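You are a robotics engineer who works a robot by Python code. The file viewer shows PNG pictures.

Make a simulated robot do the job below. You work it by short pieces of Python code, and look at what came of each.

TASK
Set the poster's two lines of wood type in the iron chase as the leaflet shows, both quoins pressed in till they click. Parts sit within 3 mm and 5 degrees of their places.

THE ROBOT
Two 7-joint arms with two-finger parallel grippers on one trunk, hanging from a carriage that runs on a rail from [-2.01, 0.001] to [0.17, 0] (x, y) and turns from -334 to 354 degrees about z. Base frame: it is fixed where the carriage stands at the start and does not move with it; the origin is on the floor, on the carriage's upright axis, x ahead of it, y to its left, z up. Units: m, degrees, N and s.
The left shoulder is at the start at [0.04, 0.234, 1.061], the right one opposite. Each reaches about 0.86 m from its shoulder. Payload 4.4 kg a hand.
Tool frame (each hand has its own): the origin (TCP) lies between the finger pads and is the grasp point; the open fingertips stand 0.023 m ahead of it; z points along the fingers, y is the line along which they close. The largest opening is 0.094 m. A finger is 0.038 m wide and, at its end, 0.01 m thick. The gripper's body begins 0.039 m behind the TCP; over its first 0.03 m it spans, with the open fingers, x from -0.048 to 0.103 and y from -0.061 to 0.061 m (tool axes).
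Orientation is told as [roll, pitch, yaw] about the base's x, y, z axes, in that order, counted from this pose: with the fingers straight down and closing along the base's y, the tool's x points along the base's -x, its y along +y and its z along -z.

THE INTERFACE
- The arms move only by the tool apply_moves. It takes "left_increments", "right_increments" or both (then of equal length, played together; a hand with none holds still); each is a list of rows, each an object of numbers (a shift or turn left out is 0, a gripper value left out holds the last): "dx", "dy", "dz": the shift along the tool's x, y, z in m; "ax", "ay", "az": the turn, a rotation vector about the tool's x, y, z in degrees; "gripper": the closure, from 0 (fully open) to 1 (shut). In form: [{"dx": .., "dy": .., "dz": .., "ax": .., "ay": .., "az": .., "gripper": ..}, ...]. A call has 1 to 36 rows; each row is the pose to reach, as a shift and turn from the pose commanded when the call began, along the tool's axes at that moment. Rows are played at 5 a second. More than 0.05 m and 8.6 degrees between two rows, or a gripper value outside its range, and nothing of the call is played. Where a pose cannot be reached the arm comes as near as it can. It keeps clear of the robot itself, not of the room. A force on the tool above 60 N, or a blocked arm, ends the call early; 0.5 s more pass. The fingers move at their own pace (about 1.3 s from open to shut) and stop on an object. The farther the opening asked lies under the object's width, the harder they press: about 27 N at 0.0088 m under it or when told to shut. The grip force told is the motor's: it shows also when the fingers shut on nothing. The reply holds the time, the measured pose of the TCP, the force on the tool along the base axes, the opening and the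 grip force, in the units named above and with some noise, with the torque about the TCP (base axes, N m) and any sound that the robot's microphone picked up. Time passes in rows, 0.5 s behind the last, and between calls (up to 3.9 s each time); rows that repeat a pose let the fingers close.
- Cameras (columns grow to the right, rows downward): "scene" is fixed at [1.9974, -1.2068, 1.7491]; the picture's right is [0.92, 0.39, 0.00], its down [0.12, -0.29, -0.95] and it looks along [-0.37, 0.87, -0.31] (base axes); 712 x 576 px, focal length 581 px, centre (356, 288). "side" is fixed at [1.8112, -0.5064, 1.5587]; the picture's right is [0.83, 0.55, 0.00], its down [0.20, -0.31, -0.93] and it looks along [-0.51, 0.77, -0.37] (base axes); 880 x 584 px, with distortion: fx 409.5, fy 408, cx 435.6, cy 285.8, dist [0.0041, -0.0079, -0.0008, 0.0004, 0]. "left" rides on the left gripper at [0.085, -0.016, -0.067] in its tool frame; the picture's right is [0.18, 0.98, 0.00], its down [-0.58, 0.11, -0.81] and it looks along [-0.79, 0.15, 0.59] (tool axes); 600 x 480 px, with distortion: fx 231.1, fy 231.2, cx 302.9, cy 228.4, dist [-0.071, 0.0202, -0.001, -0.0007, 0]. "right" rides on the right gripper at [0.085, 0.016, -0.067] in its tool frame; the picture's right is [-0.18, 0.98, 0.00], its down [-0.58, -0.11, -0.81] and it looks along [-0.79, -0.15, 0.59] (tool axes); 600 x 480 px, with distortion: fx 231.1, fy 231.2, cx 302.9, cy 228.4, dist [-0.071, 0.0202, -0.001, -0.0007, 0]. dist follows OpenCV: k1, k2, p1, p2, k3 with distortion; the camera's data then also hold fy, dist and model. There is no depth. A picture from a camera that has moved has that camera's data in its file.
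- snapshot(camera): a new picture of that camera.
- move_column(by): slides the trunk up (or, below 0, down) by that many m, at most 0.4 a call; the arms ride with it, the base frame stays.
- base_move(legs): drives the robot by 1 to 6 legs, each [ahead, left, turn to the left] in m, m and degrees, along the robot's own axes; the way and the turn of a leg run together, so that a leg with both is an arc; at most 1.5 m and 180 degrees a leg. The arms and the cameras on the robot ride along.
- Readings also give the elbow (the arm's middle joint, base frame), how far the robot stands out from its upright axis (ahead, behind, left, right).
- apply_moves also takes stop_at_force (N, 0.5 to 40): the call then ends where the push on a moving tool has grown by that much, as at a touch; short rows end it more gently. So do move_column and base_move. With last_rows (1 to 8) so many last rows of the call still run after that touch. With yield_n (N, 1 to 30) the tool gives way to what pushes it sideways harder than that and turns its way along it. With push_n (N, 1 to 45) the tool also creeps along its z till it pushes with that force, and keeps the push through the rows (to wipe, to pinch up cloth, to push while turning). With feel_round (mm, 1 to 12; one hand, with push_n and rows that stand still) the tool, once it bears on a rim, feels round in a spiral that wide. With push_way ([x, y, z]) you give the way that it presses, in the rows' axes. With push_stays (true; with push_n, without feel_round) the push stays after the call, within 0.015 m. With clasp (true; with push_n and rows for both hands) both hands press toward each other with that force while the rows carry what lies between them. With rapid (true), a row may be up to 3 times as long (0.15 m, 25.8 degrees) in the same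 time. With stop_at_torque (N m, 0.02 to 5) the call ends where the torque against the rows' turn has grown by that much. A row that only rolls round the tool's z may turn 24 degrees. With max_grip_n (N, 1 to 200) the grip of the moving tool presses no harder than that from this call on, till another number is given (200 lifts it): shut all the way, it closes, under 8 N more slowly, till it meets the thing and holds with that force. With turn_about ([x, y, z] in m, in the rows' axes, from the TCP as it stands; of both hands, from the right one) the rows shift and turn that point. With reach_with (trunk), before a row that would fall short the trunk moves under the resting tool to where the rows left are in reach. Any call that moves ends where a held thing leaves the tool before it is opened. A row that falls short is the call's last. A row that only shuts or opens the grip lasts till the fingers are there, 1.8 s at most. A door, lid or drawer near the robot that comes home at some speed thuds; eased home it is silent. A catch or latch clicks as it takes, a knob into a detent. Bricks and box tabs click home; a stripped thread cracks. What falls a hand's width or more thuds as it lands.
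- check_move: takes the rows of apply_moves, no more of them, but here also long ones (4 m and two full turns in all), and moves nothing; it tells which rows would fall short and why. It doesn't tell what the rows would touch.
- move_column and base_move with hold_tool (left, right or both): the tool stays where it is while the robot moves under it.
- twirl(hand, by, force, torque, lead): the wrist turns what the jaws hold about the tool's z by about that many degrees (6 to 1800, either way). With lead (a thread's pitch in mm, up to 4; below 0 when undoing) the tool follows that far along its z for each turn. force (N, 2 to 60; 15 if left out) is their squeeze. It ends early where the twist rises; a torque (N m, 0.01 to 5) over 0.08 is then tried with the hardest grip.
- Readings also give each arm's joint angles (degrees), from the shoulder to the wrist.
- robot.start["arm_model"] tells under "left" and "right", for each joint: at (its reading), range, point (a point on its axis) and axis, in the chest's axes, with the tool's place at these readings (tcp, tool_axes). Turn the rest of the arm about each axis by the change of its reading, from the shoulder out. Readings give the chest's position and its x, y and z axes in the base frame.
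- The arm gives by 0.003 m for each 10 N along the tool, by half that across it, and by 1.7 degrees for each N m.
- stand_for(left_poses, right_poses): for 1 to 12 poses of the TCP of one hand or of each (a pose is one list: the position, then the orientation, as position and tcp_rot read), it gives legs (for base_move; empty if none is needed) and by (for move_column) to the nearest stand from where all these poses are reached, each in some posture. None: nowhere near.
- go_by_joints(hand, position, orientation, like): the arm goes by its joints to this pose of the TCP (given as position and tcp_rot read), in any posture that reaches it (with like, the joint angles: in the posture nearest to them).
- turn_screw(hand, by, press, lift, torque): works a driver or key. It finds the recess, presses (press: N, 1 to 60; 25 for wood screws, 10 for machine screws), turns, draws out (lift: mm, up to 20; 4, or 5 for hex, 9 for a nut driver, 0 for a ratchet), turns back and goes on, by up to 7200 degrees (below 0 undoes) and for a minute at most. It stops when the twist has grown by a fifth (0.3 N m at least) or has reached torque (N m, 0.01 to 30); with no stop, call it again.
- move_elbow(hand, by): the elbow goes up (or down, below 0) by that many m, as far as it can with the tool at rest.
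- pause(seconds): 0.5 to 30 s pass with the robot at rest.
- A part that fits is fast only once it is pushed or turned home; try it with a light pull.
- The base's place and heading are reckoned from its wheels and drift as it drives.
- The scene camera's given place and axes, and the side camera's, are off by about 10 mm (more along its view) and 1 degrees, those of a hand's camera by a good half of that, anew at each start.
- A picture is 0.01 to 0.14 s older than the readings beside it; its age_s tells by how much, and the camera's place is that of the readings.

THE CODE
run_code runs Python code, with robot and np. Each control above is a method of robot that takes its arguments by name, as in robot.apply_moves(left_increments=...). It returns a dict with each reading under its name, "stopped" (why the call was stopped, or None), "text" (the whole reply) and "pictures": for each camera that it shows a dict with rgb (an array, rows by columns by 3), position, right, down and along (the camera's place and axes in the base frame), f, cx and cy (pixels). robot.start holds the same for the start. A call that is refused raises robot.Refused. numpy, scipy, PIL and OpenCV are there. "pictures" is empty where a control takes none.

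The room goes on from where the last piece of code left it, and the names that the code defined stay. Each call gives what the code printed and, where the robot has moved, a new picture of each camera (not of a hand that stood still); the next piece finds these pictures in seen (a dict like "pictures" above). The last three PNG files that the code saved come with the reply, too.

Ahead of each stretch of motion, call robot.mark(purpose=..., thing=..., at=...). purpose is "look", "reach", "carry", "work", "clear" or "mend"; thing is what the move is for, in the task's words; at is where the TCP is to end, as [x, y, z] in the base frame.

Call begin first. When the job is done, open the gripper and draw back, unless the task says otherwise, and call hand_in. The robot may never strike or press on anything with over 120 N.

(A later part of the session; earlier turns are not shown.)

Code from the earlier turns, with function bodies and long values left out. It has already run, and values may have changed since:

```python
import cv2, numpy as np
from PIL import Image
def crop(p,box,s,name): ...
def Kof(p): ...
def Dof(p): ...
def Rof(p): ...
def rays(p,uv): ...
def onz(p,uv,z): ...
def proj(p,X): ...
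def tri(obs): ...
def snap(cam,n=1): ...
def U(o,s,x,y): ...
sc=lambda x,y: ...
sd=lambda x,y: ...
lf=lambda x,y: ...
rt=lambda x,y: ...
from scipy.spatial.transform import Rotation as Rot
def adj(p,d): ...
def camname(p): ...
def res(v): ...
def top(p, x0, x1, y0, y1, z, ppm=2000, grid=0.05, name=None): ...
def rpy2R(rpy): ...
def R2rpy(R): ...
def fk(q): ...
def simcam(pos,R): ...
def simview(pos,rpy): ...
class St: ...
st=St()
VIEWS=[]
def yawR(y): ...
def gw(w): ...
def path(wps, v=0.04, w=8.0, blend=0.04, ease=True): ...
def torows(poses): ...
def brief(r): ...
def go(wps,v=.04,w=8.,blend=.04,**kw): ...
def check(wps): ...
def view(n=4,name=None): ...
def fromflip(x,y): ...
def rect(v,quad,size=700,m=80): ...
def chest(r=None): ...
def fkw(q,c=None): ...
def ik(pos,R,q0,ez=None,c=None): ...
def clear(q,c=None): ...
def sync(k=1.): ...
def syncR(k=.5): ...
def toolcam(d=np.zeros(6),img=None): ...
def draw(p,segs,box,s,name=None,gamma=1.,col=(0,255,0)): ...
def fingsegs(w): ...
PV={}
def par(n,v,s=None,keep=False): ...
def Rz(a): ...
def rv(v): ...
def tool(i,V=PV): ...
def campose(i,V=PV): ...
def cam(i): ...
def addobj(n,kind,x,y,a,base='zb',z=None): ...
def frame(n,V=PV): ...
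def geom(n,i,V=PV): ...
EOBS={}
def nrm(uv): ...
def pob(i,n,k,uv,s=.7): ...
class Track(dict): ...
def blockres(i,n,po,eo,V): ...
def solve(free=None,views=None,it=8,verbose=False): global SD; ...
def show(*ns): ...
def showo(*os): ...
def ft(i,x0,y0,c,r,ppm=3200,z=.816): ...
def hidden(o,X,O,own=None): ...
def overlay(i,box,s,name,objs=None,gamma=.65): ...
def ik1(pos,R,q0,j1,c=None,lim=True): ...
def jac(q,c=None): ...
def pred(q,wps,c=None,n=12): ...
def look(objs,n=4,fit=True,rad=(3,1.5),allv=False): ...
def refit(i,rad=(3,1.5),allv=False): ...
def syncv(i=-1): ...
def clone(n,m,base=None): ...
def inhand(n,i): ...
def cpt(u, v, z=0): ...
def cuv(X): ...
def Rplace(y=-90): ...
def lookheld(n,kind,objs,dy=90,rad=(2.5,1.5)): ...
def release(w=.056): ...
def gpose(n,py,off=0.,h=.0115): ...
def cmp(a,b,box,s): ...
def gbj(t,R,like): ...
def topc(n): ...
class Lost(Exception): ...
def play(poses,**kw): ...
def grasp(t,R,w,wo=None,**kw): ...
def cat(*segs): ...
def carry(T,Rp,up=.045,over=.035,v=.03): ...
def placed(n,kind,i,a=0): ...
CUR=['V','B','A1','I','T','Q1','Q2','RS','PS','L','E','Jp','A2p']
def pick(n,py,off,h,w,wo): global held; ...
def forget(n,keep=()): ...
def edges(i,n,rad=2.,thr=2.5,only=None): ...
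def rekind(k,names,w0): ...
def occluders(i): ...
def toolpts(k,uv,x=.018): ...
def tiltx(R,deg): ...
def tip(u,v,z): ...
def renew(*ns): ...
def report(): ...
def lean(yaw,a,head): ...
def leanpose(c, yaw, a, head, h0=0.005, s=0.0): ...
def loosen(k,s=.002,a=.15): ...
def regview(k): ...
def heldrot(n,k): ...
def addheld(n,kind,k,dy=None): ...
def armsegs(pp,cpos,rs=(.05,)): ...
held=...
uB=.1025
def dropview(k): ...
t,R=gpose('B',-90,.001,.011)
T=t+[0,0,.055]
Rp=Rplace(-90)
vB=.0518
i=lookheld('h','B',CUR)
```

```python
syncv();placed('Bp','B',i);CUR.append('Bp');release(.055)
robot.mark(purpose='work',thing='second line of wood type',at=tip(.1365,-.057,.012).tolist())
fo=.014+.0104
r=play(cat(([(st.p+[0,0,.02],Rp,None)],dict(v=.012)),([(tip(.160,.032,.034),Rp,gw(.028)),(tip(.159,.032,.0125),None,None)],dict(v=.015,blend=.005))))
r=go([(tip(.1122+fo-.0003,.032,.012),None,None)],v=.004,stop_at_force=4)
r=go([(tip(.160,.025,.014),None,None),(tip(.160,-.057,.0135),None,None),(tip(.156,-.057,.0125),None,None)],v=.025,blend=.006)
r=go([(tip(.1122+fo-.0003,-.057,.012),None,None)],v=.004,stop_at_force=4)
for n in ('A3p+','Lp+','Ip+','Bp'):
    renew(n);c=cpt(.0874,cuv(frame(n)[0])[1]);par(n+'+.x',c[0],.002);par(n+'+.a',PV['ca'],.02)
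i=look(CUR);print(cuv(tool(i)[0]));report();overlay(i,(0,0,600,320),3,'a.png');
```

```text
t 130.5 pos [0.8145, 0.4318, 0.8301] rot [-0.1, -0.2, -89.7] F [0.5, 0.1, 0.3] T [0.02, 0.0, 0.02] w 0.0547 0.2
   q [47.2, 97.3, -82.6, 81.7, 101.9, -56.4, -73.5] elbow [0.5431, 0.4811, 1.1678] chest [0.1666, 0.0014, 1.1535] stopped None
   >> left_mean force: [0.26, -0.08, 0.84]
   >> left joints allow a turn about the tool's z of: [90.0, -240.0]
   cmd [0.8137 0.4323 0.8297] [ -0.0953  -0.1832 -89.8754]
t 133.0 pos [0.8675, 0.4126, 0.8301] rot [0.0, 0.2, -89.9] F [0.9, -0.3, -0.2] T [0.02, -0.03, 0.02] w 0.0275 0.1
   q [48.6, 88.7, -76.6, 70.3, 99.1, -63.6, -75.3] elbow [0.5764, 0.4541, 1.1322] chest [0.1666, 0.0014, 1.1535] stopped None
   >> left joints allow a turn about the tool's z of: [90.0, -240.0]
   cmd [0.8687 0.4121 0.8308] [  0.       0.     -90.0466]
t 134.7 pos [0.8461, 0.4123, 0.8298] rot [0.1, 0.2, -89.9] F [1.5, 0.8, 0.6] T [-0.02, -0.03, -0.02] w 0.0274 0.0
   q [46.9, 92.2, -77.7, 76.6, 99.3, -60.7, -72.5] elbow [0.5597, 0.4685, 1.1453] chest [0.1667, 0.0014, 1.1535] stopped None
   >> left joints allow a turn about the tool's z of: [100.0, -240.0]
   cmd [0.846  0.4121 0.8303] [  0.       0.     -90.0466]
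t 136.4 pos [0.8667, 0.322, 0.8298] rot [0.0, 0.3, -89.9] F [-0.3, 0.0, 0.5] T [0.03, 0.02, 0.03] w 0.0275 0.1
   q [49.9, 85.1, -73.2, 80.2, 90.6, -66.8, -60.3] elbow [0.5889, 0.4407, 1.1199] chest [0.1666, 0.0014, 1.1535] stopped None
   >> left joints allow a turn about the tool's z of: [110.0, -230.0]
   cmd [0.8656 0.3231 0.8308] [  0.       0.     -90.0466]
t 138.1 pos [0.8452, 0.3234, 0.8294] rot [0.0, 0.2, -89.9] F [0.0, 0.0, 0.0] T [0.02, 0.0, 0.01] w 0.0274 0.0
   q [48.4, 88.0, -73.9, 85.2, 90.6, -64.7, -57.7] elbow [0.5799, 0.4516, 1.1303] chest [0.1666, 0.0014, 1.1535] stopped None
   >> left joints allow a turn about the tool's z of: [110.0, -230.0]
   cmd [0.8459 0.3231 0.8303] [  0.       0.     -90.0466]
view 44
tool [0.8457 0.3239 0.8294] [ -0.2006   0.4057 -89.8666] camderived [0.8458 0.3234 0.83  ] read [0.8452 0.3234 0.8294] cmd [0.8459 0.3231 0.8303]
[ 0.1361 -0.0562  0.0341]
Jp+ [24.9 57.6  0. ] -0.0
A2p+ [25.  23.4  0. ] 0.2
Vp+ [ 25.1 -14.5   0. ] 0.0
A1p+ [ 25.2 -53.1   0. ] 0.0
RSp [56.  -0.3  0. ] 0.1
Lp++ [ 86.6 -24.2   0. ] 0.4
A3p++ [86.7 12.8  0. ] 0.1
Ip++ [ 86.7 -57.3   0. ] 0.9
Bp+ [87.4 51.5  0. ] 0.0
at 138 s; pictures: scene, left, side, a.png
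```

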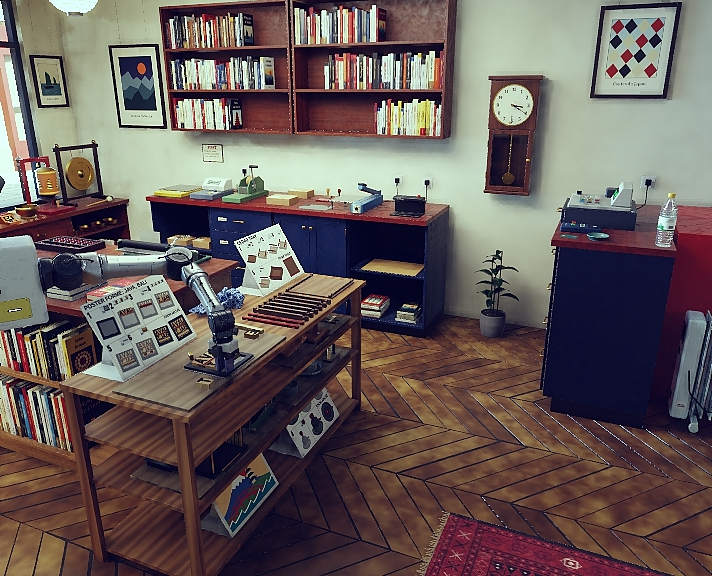

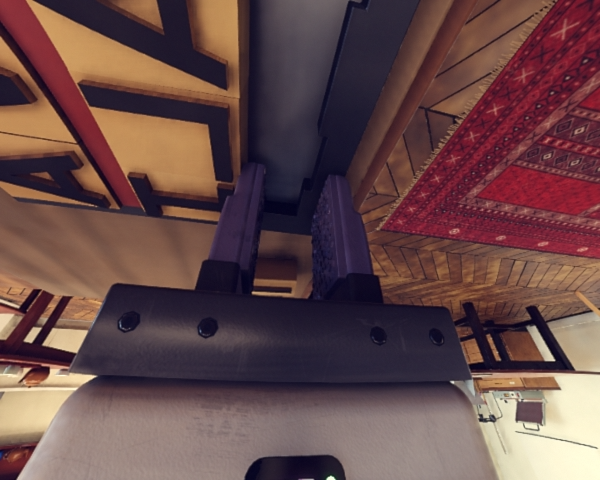

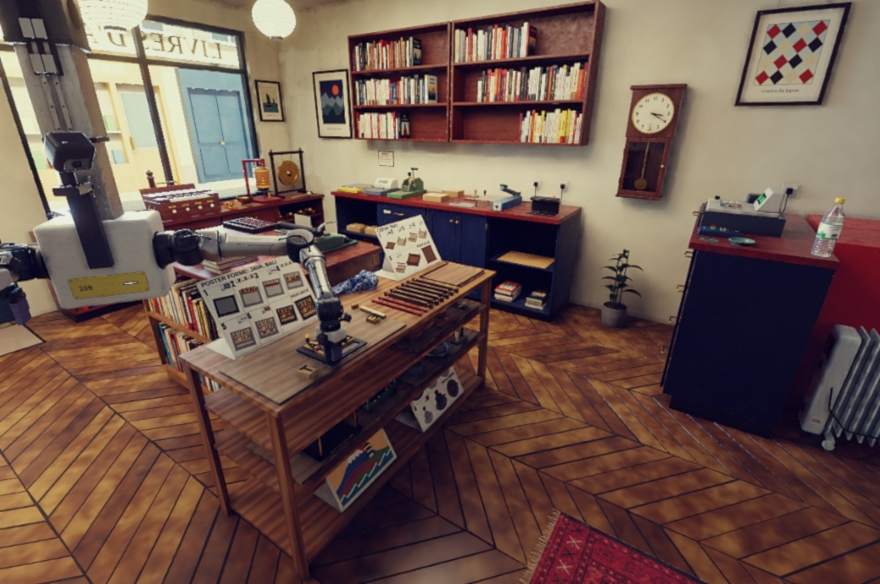

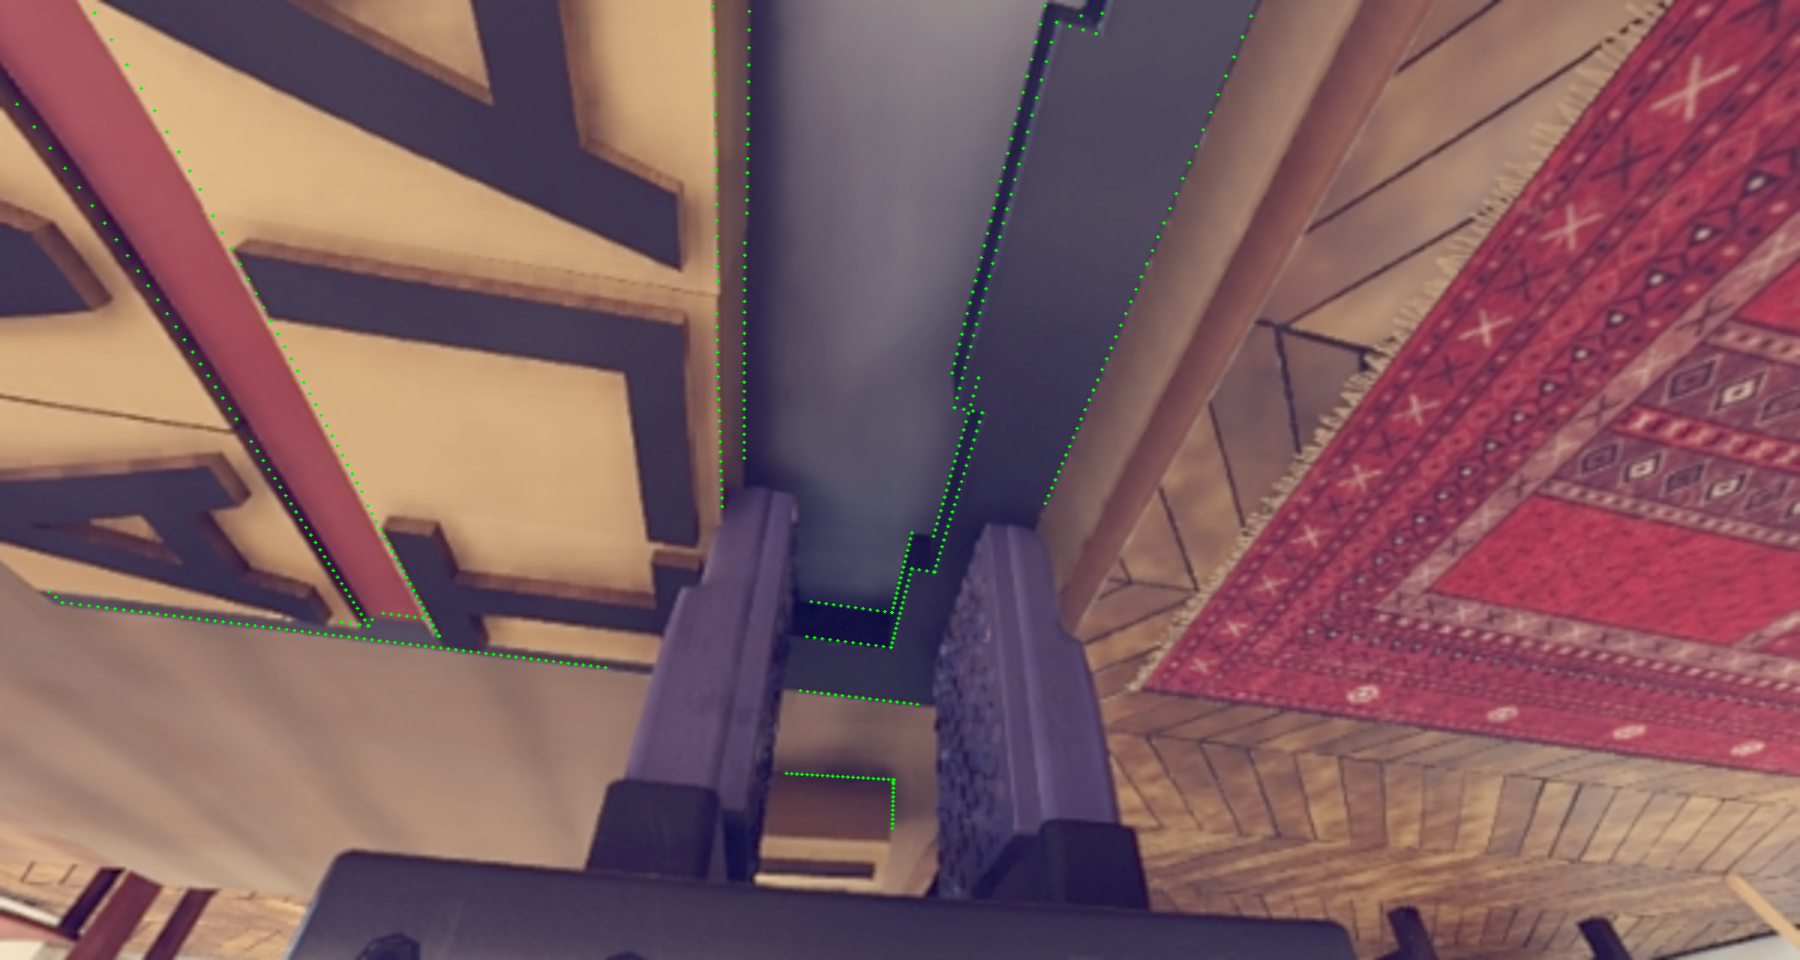

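```python
syncv();q=np.array(st.last['left_joint angles'])
t,R=gpose('PS',-90,0,.0085);T=t+[0,0,.055]
q1,mc=pred(q,[(st.p+[0,0,.045],st.R),(T,R)]);print(q1,mc);q2,mc=pred(q1,[(t,R)]);print(q2,mc)
for j1 in (30,40,50,70,90,110):
    qq,e=ik1(t,R,q2,j1);print(np.round(qq),clear(qq))
show('lp','hp','hr','lq','wq','hq','Li','nd','nw','ny','zc','zbed')
```

```text
[  51.8  108.6 -106.1   57.5  134.7  -56.4  -36.3] [0.1047 0.1836 0.2265]
[  56.9  102.3 -119.5   52.4  143.4  -51.4  -41.1] [0.116  0.1709 0.2145]
[  30.  100. -106.   52.  160.  -48.  -48.] [0.1184 0.1949 0.2145]
[  40.  101. -111.   52.  154.  -49.  -46.] [0.1179 0.1872 0.2145]
[  50.  102. -116.   52.  148.  -50.  -43.] [0.117  0.1781 0.2145]
[  70.  104. -124.   52.  134.  -54.  -37.] [0.113  0.1543 0.2145]
[  90.  108. -128.   52.  116.  -61.  -32.] [0.1005 0.1191 0.2145]
[ 110.  114. -127.   52.   95.  -71.  -29.] [0.0679 0.0727 0.2145]
lp=19.1(0.1) hp=16.6(0.1) hr=16.7(0.0) lq=12.6(0.0) wq=29.4(0.0) hq=19.8(0.0) Li=141.7(0.1) nd=4.0(0.0) nw=30.9(0.1) ny=36.0(0.0) zc=804.6(0.4) zbed=795.3(0.4)
at 138 s; pictures: none, as the robot has not moved
```

```python
st.thing='pale strip';robot.mark(purpose='reach',thing=st.thing,at=t.tolist())
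r=play(cat(([(st.p+[.005,0,.014],None,None)],dict(v=.016)),([(st.p+[.003,0,.045],None,None),(T,R,gw(.036))],dict(v=.04,blend=.02))))
i=look(CUR,fit=False);loosen(i);refit(i,(4,2.5,1.5));showo('PS','Q2');show('lp','hp','wr')
overlay(i,(0,0,600,320),3,'a.png');
```

```text
t 141.4 pos [0.7105, 0.6801, 0.8778] rot [-0.1, -0.1, -4.4] F [0.6, 0.4, 0.4] T [0.0, -0.02, 0.02] w 0.0367 0.1
   q [53.8, 108.5, -106.8, 56.8, 133.6, -57.2, -36.2] elbow [0.4792, 0.5141, 1.1957] chest [0.1666, 0.0013, 1.1527] stopped None
   >> left joints allow a turn about the tool's z of: [140.0, -220.0]
   cmd [0.7102 0.681  0.879 ] [ 0.      0.     -4.3295]
view 45
tool [0.7108 0.6816 0.878 ] [-0.1187 -0.0033 -4.4127] camderived [0.713  0.6827 0.8779] read [0.7105 0.6801 0.8778] cmd [0.7102 0.681  0.879 ]
PS.x=710.3(0.2) PS.y=680.8(0.2) PS.a=85.5(0.1)
Q2.x=605.8(0.2) Q2.y=681.1(0.2) Q2.a=-12.0(0.2)
lp=19.2(0.1) hp=16.7(0.1) wr=143.7(0.1)
at 141 s; pictures: scene, left, side, a.png
```

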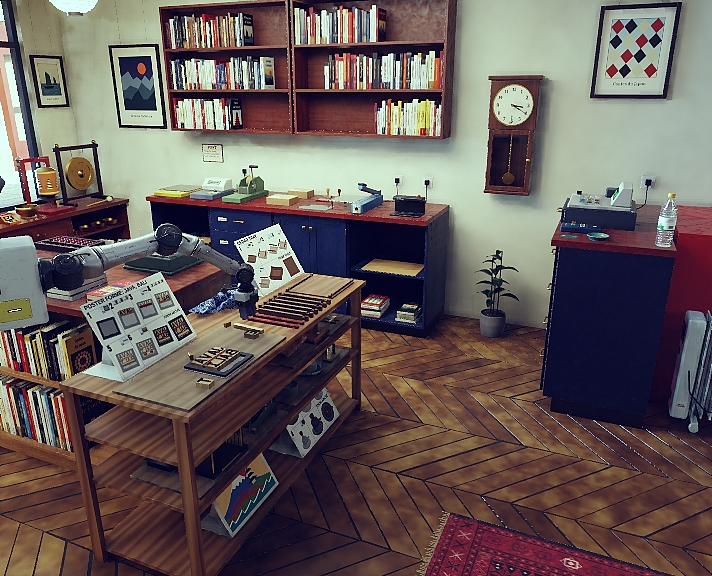

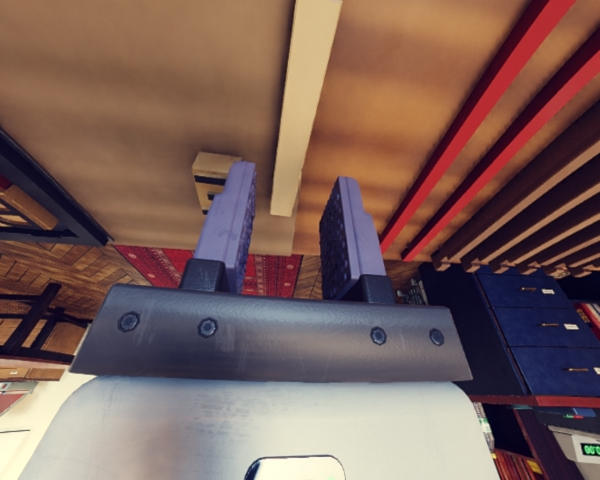

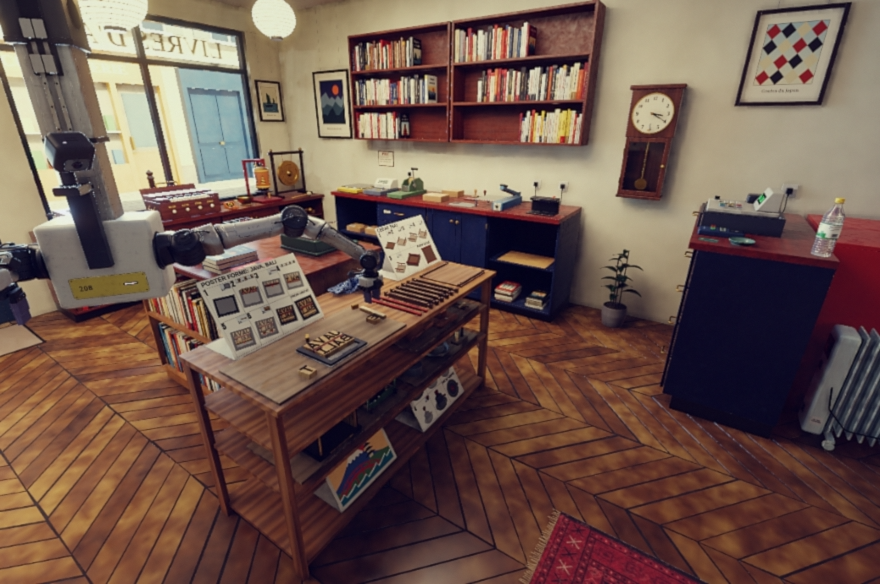

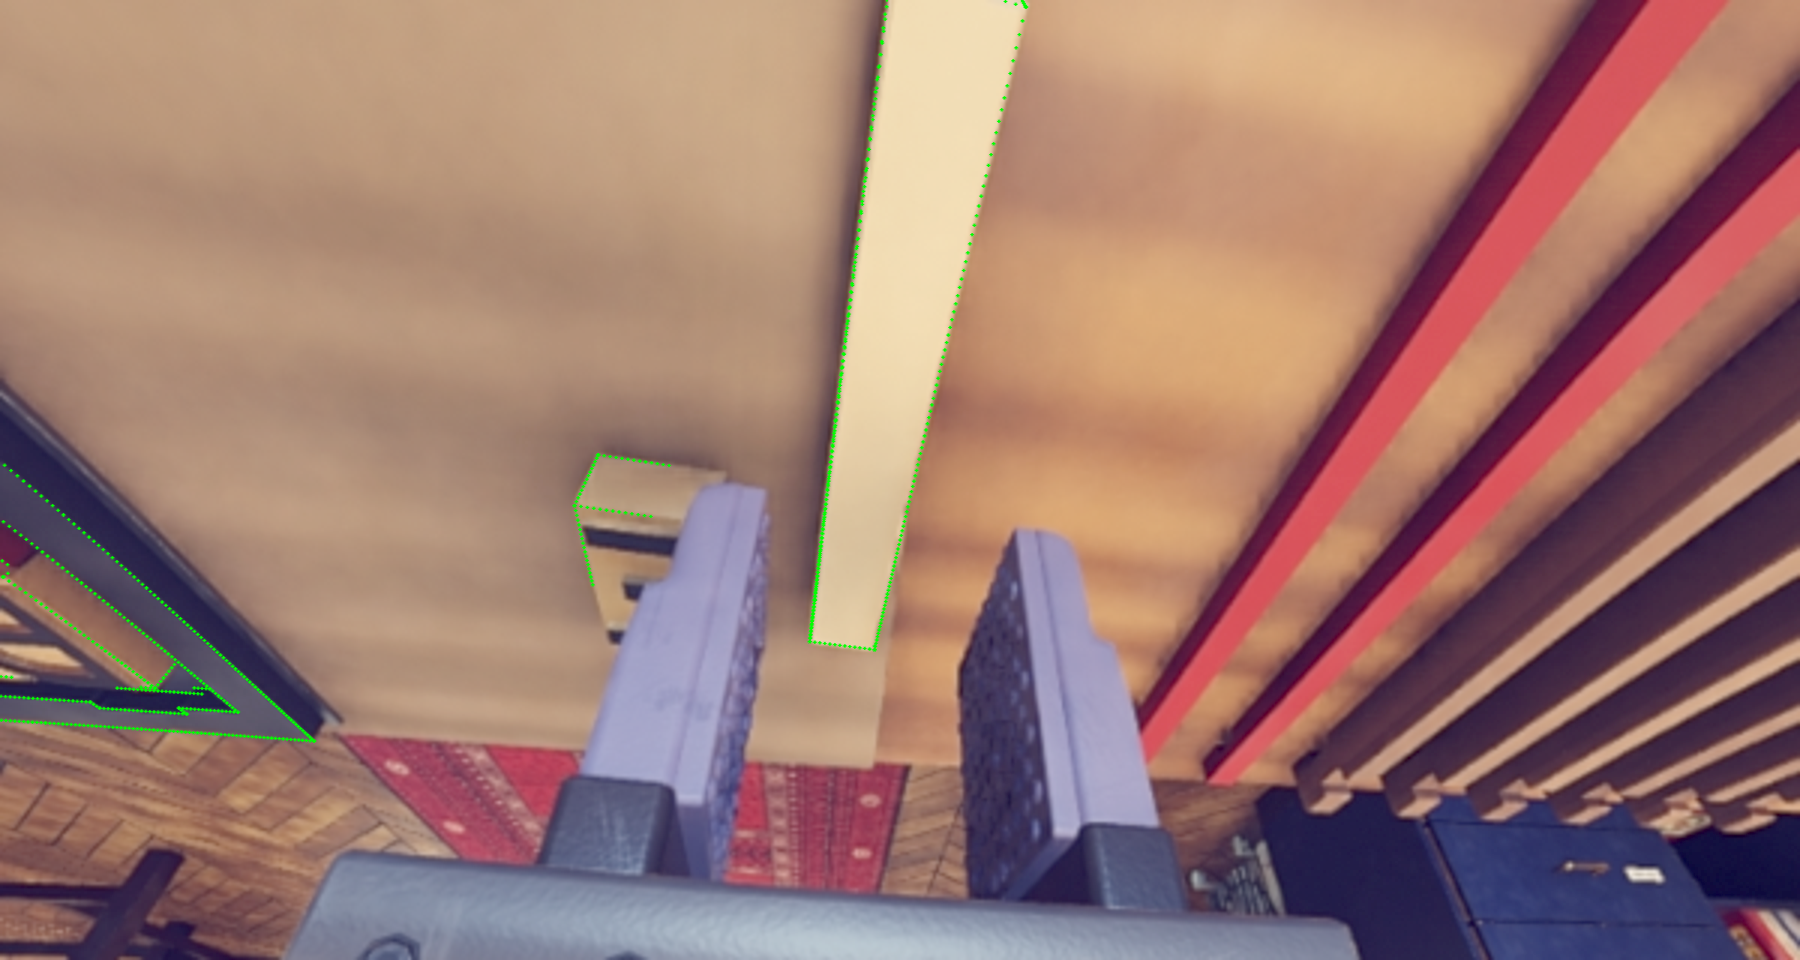

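```python
i=pick('PS',-90,0,.009,.019,.032);Rp=Rplace(-90);Hm=Rp.T@Rz(PV['ca'])
overlay(i,(0,0,600,320),2.5,'a.png')
def sd_box(Pt,x0,x1,z1):
    dx=np.maximum(x0-Pt[:,0],Pt[:,0]-x1);dz=Pt[:,1]-z1
    return np.where((dx<0)&(dz<0),np.maximum(dx,dz),np.hypot(np.maximum(dx,0),np.maximum(dz,0)))
def poly(Pt): return np.vstack([np.linspace(a,b,25) for a,b in zip(Pt[:-1],Pt[1:])])
def gaps(u,z,th,w):
    h=held[2]*1000-23;a=np.radians(th);M=np.array([[np.cos(a),np.sin(a)],[-np.sin(a),np.cos(a)]])
    S=poly(np.array([[-9.6,16.7],[-9.6,0],[9.6,0],[9.6,16.7]]));F=poly(np.array([[w/2,h],[w/2+10.4,h],[w/2+10.4,h+21],[w/2+14,h+22]]))
    out=[]
    for Pt in (S,F*[-1,1],F):
        X=Pt@M.T+[u,z];out.append(min(sd_box(X,0,112.2,19.7).min(),sd_box(X,0,109.5,23.3).min(),sd_box(X,141.8,160,9.4).min(),X[:,1].min()+1))
    return np.array(out)
for th in (0,10,15,20,25):
    for z in (2,4,6,7,8,9,10):
        b=max((gaps(u,z,th,23).min(),u) for u in np.arange(124,134,.25));print(th,z,'low edge',round(z-9.6*np.sin(np.radians(th)),1),'u',b[1],gaps(b[1],z,th,18).round(1),gaps(b[1],z,th,23).round(1)) if b[0]>-.8 else None
```

```text
t 143.7 pos [0.7094, 0.6802, 0.824] rot [-0.2, -0.2, -4.4] F [0.5, -0.6, -0.4] T [0.02, 0.02, 0.0] w 0.0178 26.9
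   q [59.4, 102.6, -120.4, 52.2, 141.9, -52.1, -40.7] elbow [0.5031, 0.5029, 1.169] chest [0.1666, 0.0014, 1.1527] stopped None
   >> left joints allow a turn about the tool's z of: [140.0, -220.0]
   cmd [0.7103 0.6808 0.8245] [ 0.      0.     -4.4505]
view 46
tool [0.7112 0.6802 0.8235] [-0.2524 -0.0215 -4.4221] camderived [0.7105 0.6791 0.8232] read [0.7094 0.6802 0.824 ] cmd [0.7103 0.6808 0.8245]
PS.x=710.2(0.2) PS.y=680.8(0.2) PS.a=85.5(0.1)
PSg.x=710.5(0.4) PSg.y=680.8(0.3) PSg.a=85.2(0.1)
in hand [0.0008 0.0007 0.031 ] 89.61315456216579
0 9 low edge 9.0 u 133.75 [-0.4  2.1  7.6] [-0.4 -0.4  7.6]
0 10 low edge 10.0 u 133.75 [0.6 2.1 8.6] [ 0.6 -0.4  8.6]
10 6 low edge 4.3 u 132.0 [-0.4  2.1  1.1] [-0.4 -0.4  0.7]
10 7 low edge 5.3 u 132.0 [-0.3  2.1  2.1] [-0.3 -0.4  1.7]
10 8 low edge 6.3 u 131.75 [0.1 1.8 3.1] [ 0.1 -0.1  2.7]
10 9 low edge 7.3 u 131.0 [1.  1.2 4.1] [1.  0.8 3.7]
10 10 low edge 8.3 u 131.0 [1.1 1.9 5.1] [1.1 1.3 4.7]
15 7 low edge 4.5 u 131.75 [-0.3  2.9  0.3] [-0.3  0.8 -0.3]
15 8 low edge 5.5 u 130.75 [0.7 2.2 1.3] [0.7 1.5 0.7]
15 9 low edge 6.5 u 130.25 [1.5 2.5 2.3] [1.5 1.7 1.7]
15 10 low edge 7.5 u 130.25 [1.7 3.4 3.3] [1.7 1.7 2.7]
20 9 low edge 5.7 u 131.75 [-0.2  5.3  0.5] [-0.2  4.5 -0.4]
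20 10 low edge 6.7 u 131.0 [0.8 5.6 1.5] [0.8 4.  0.6]
at 144 s; pictures: scene, left, side, a.png
```

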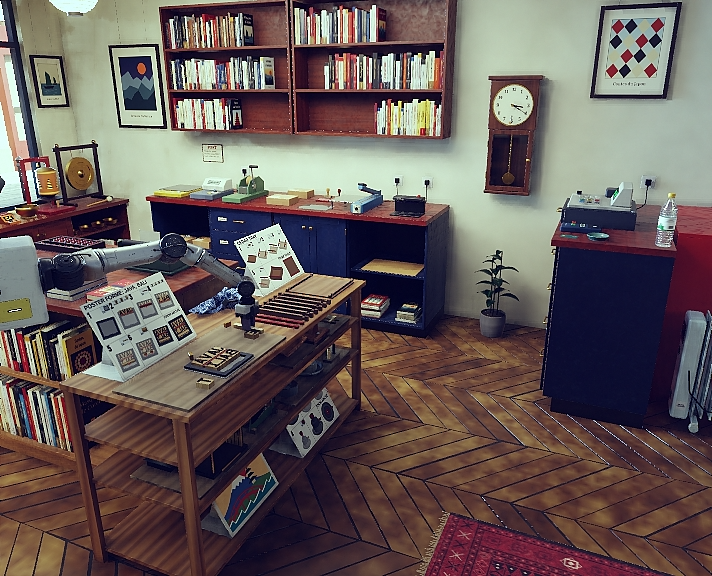

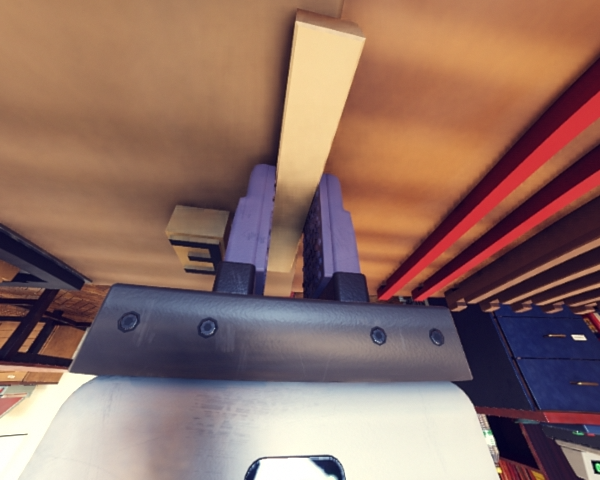

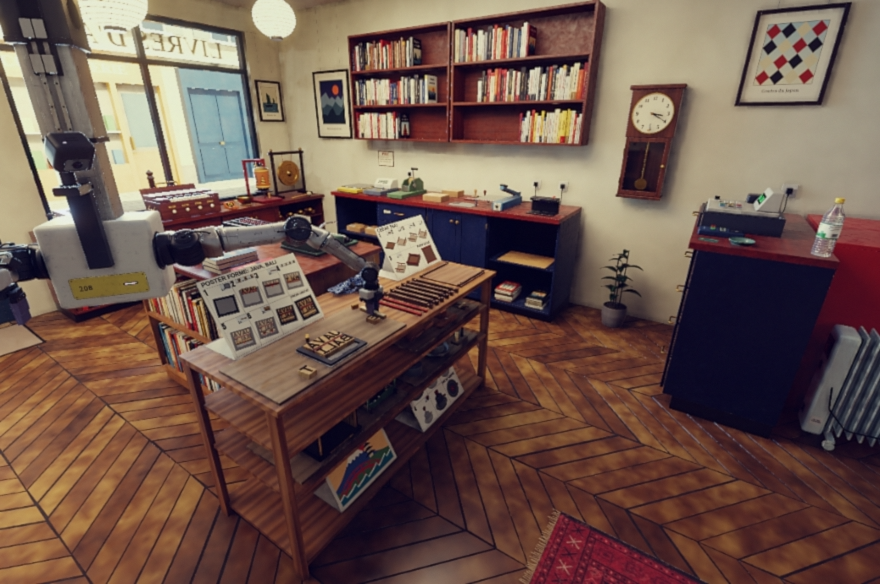

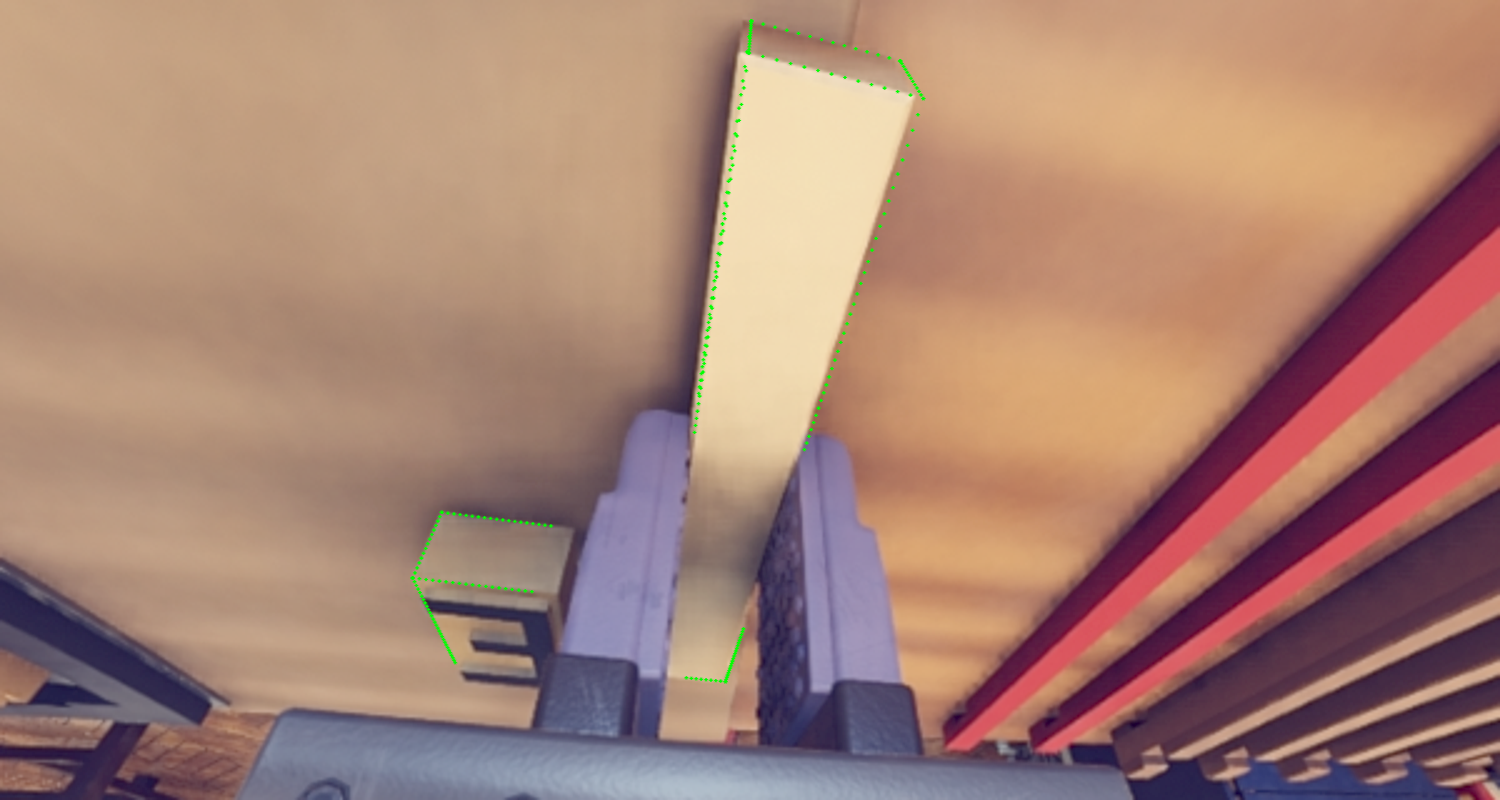

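```python
syncv()
Rl=Rot.from_rotvec(Rz(PV['ca'])@[0,np.radians(13),0]).as_matrix()@Rp;Rt_=tiltx(Rl,-2)
print(gaps(130.2,7.5,13,18),gaps(130.2,7.5,13,23),gaps(130.2,11.5,13,18))
T=cpt(.131,-.0015,.021)-Rt_@held
print(pred(st.last['left_joint angles'],[(T,Rt_)]))
robot.mark(purpose='carry',thing=st.thing,at=(cpt(.130,0,.0075)-Rl@held).tolist())
r=carry(T,Rt_,up=.05,over=.025)
i=lookheld('h','p',CUR,rad=(3.5,2.5,1.5));report()
overlay(i,(0,0,600,320),3,'a.png');draw(VIEWS[i],[],(240,0,400,300),4,'b.png',.6);
```

```text
[1.3069 0.899  1.5402] [1.3069 0.2071 0.9778] [2.1791 3.6178 5.5402]
(array([ 62.4,  86.5, -86.5,  70.5, 102.8, -78.7, -74.4]), array([0.1034, 0.1714, 0.2131]))
t 147.3 pos [0.8468, 0.3795, 0.8463] rot [-12.9, -1.5, -90.0] F [-0.4, 0.6, 0.8] T [0.02, -0.01, 0.0] w 0.0178 27.4
   q [53.6, 86.6, -77.0, 70.7, 101.6, -79.2, -74.0] elbow [0.5845, 0.4452, 1.1293] chest [0.1664, 0.0015, 1.1527] stopped None
   >> left joints allow a turn about the tool's z of: [90.0, -240.0]
   cmd [0.8476 0.3789 0.8465] [-13.      -2.     -90.0404]
view 47
tool [0.8465 0.3797 0.8457] [-12.987   -1.6247 -90.0687] err [-1.134   0.8608 -0.8765] held uvz [129.8564  -0.4459  20.12  ]
Jp+ [24.9 57.6  0. ] -0.0
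A2p+ [25.  23.4  0. ] 0.2
Vp+ [ 25.1 -14.5   0. ] 0.0
A1p+ [ 25.1 -53.1   0. ] 0.0
RSp [56.  -0.3  0. ] 0.1
Lp++ [ 86.7 -24.2   0. ] 0.3
A3p++ [86.9 12.8  0. ] -0.4
Ip++ [ 86.9 -57.3   0. ] 1.0
Bp+ [87.3 51.5  0. ] -1.1
at 147 s; pictures: scene, left, side, a.png, b.png
```

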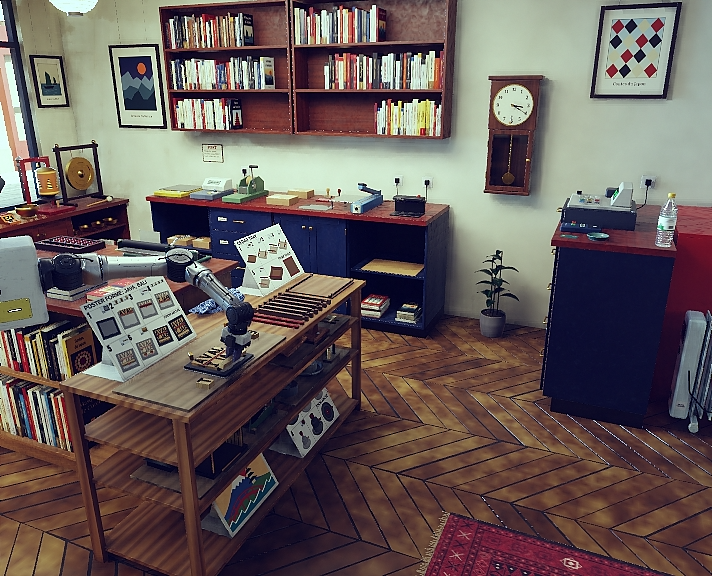

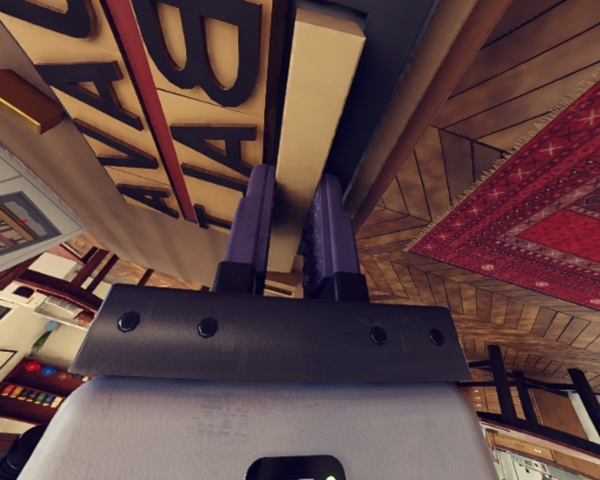

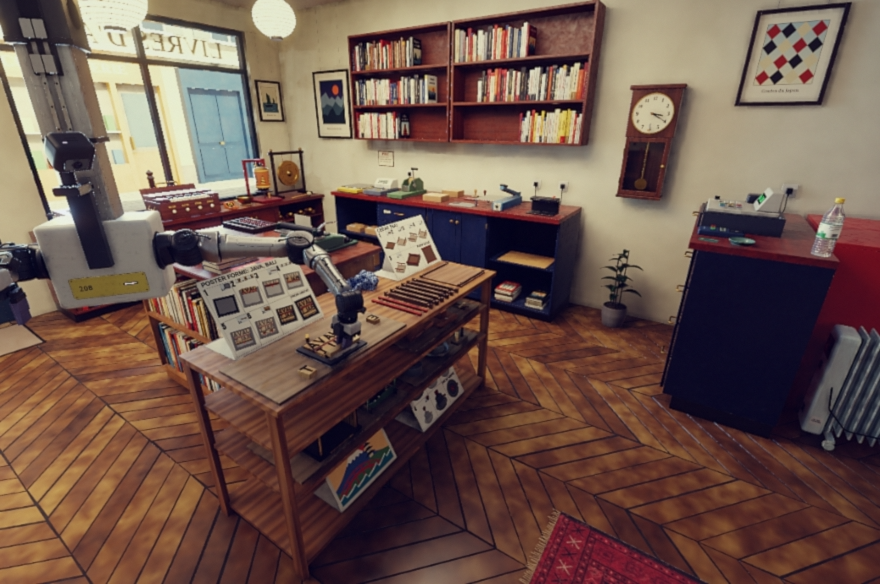

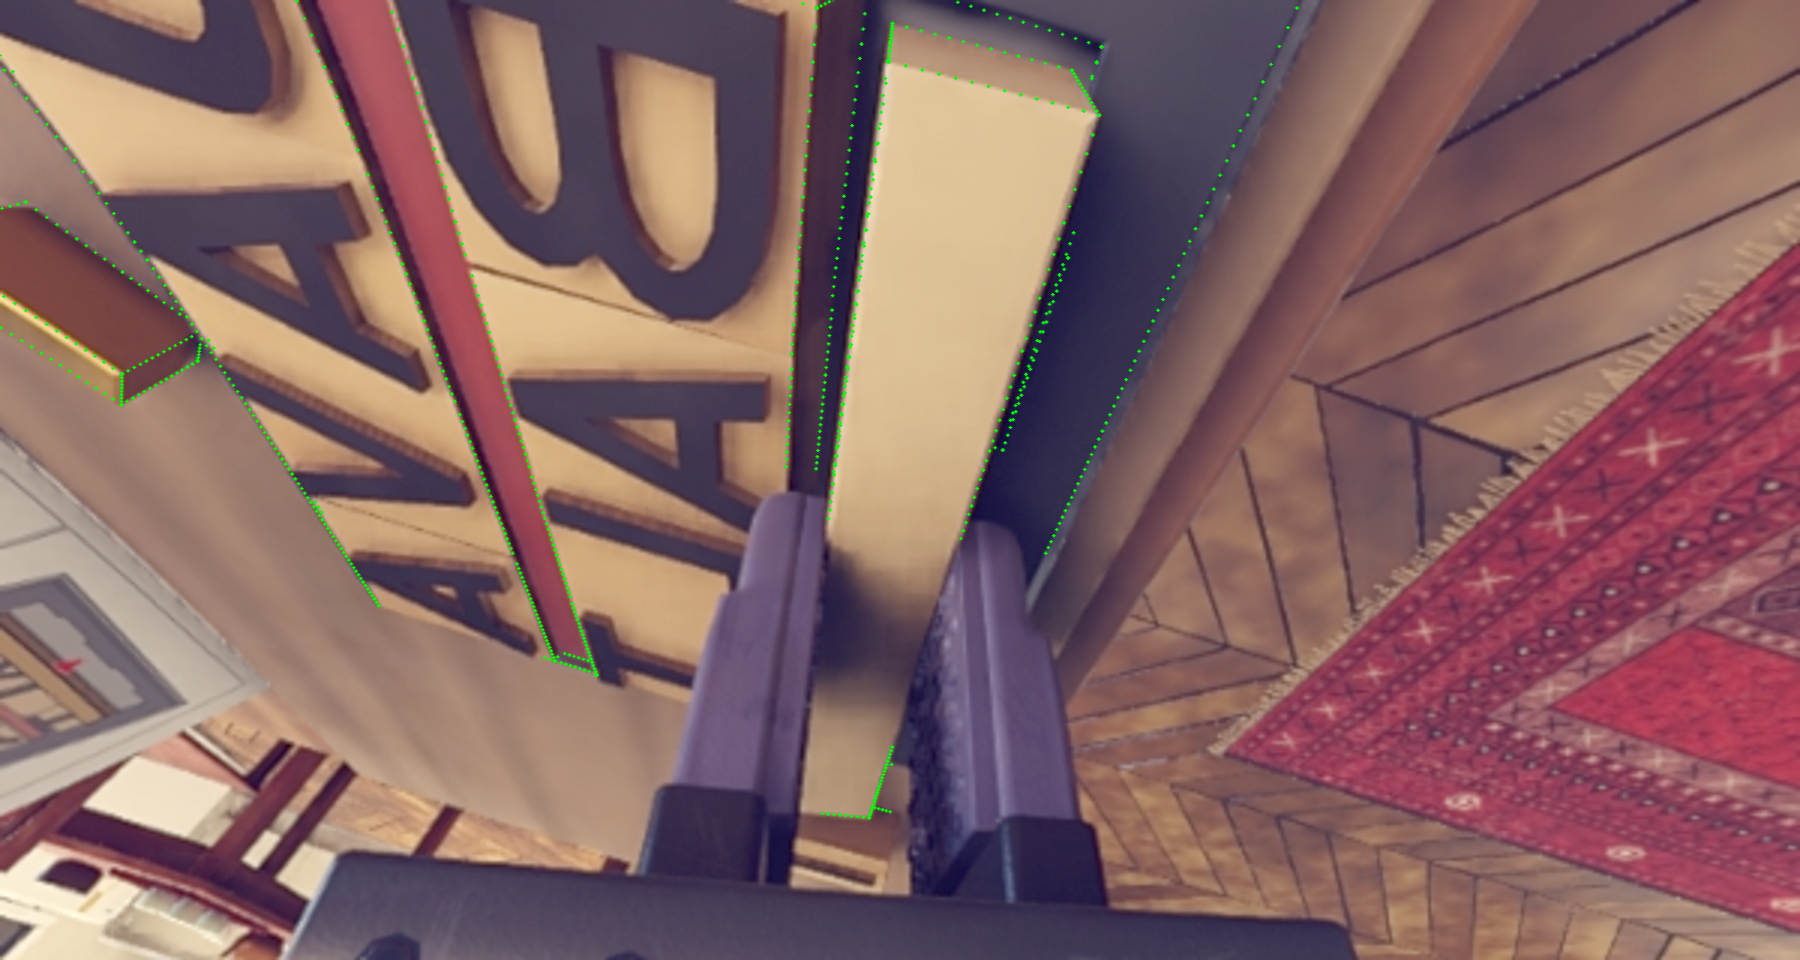

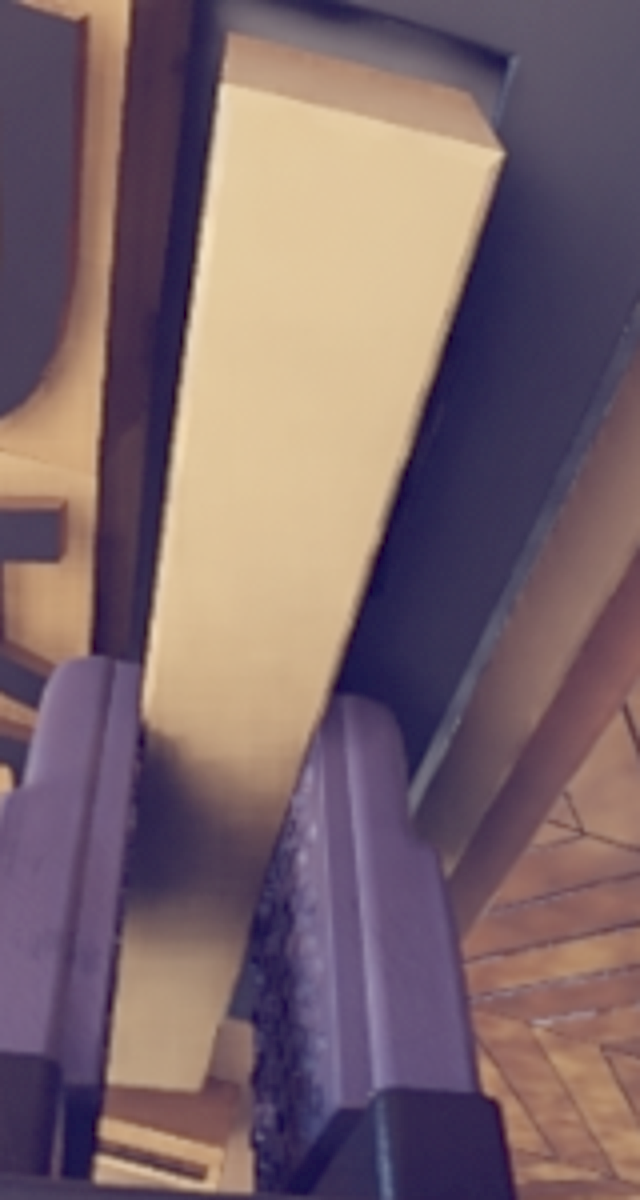

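```python
syncv();uP=.1301
r=go([(cpt(uP,-.0014,.0118)-Rt_@held,Rt_,None),(cpt(uP,.0007,.0113)-Rt_@held,Rt_,None),(cpt(uP,.0004,.0075)-Rl@held,Rl,None)],v=.003,w=1.,blend=.0006,stop_at_force=7)
i=lookheld('h','p',CUR);print(cuv(geom('h',i)[6])*1000,cuv(geom('h',i)[7])*1000)
overlay(i,(0,0,600,320),2.5,'a.png');Image.fromarray(np.hstack([draw(VIEWS[k],[],(240,0,400,300),4,None,.6) for k in (i-1,i)])).save('b.png')
```

```text
t 148.9 pos [0.8471, 0.3786, 0.8336] rot [-12.9, -0.4, -90.0] F [0.6, 0.4, 0.5] T [0.02, 0.0, 0.01] w 0.0178 26.7
   q [52.7, 85.6, -77.5, 70.1, 100.6, -78.1, -73.4] elbow [0.5906, 0.4457, 1.1207] chest [0.1665, 0.0013, 1.1527] stopped None
   >> left joints allow a turn about the tool's z of: [90.0, -240.0]
   cmd [0.8468 0.3797 0.833 ] [-13.       0.     -90.0404]
view 48
tool [0.8468 0.3796 0.8334] [-13.0202  -0.4415 -89.9725] err [ 0.0778 -0.152   0.3709] held uvz [130.1594  -0.0189   7.8333]
[139.4295  71.8172   5.1266] [139.449  -71.886    6.2485]
at 149 s; pictures: scene, left, side, a.png, b.png
```

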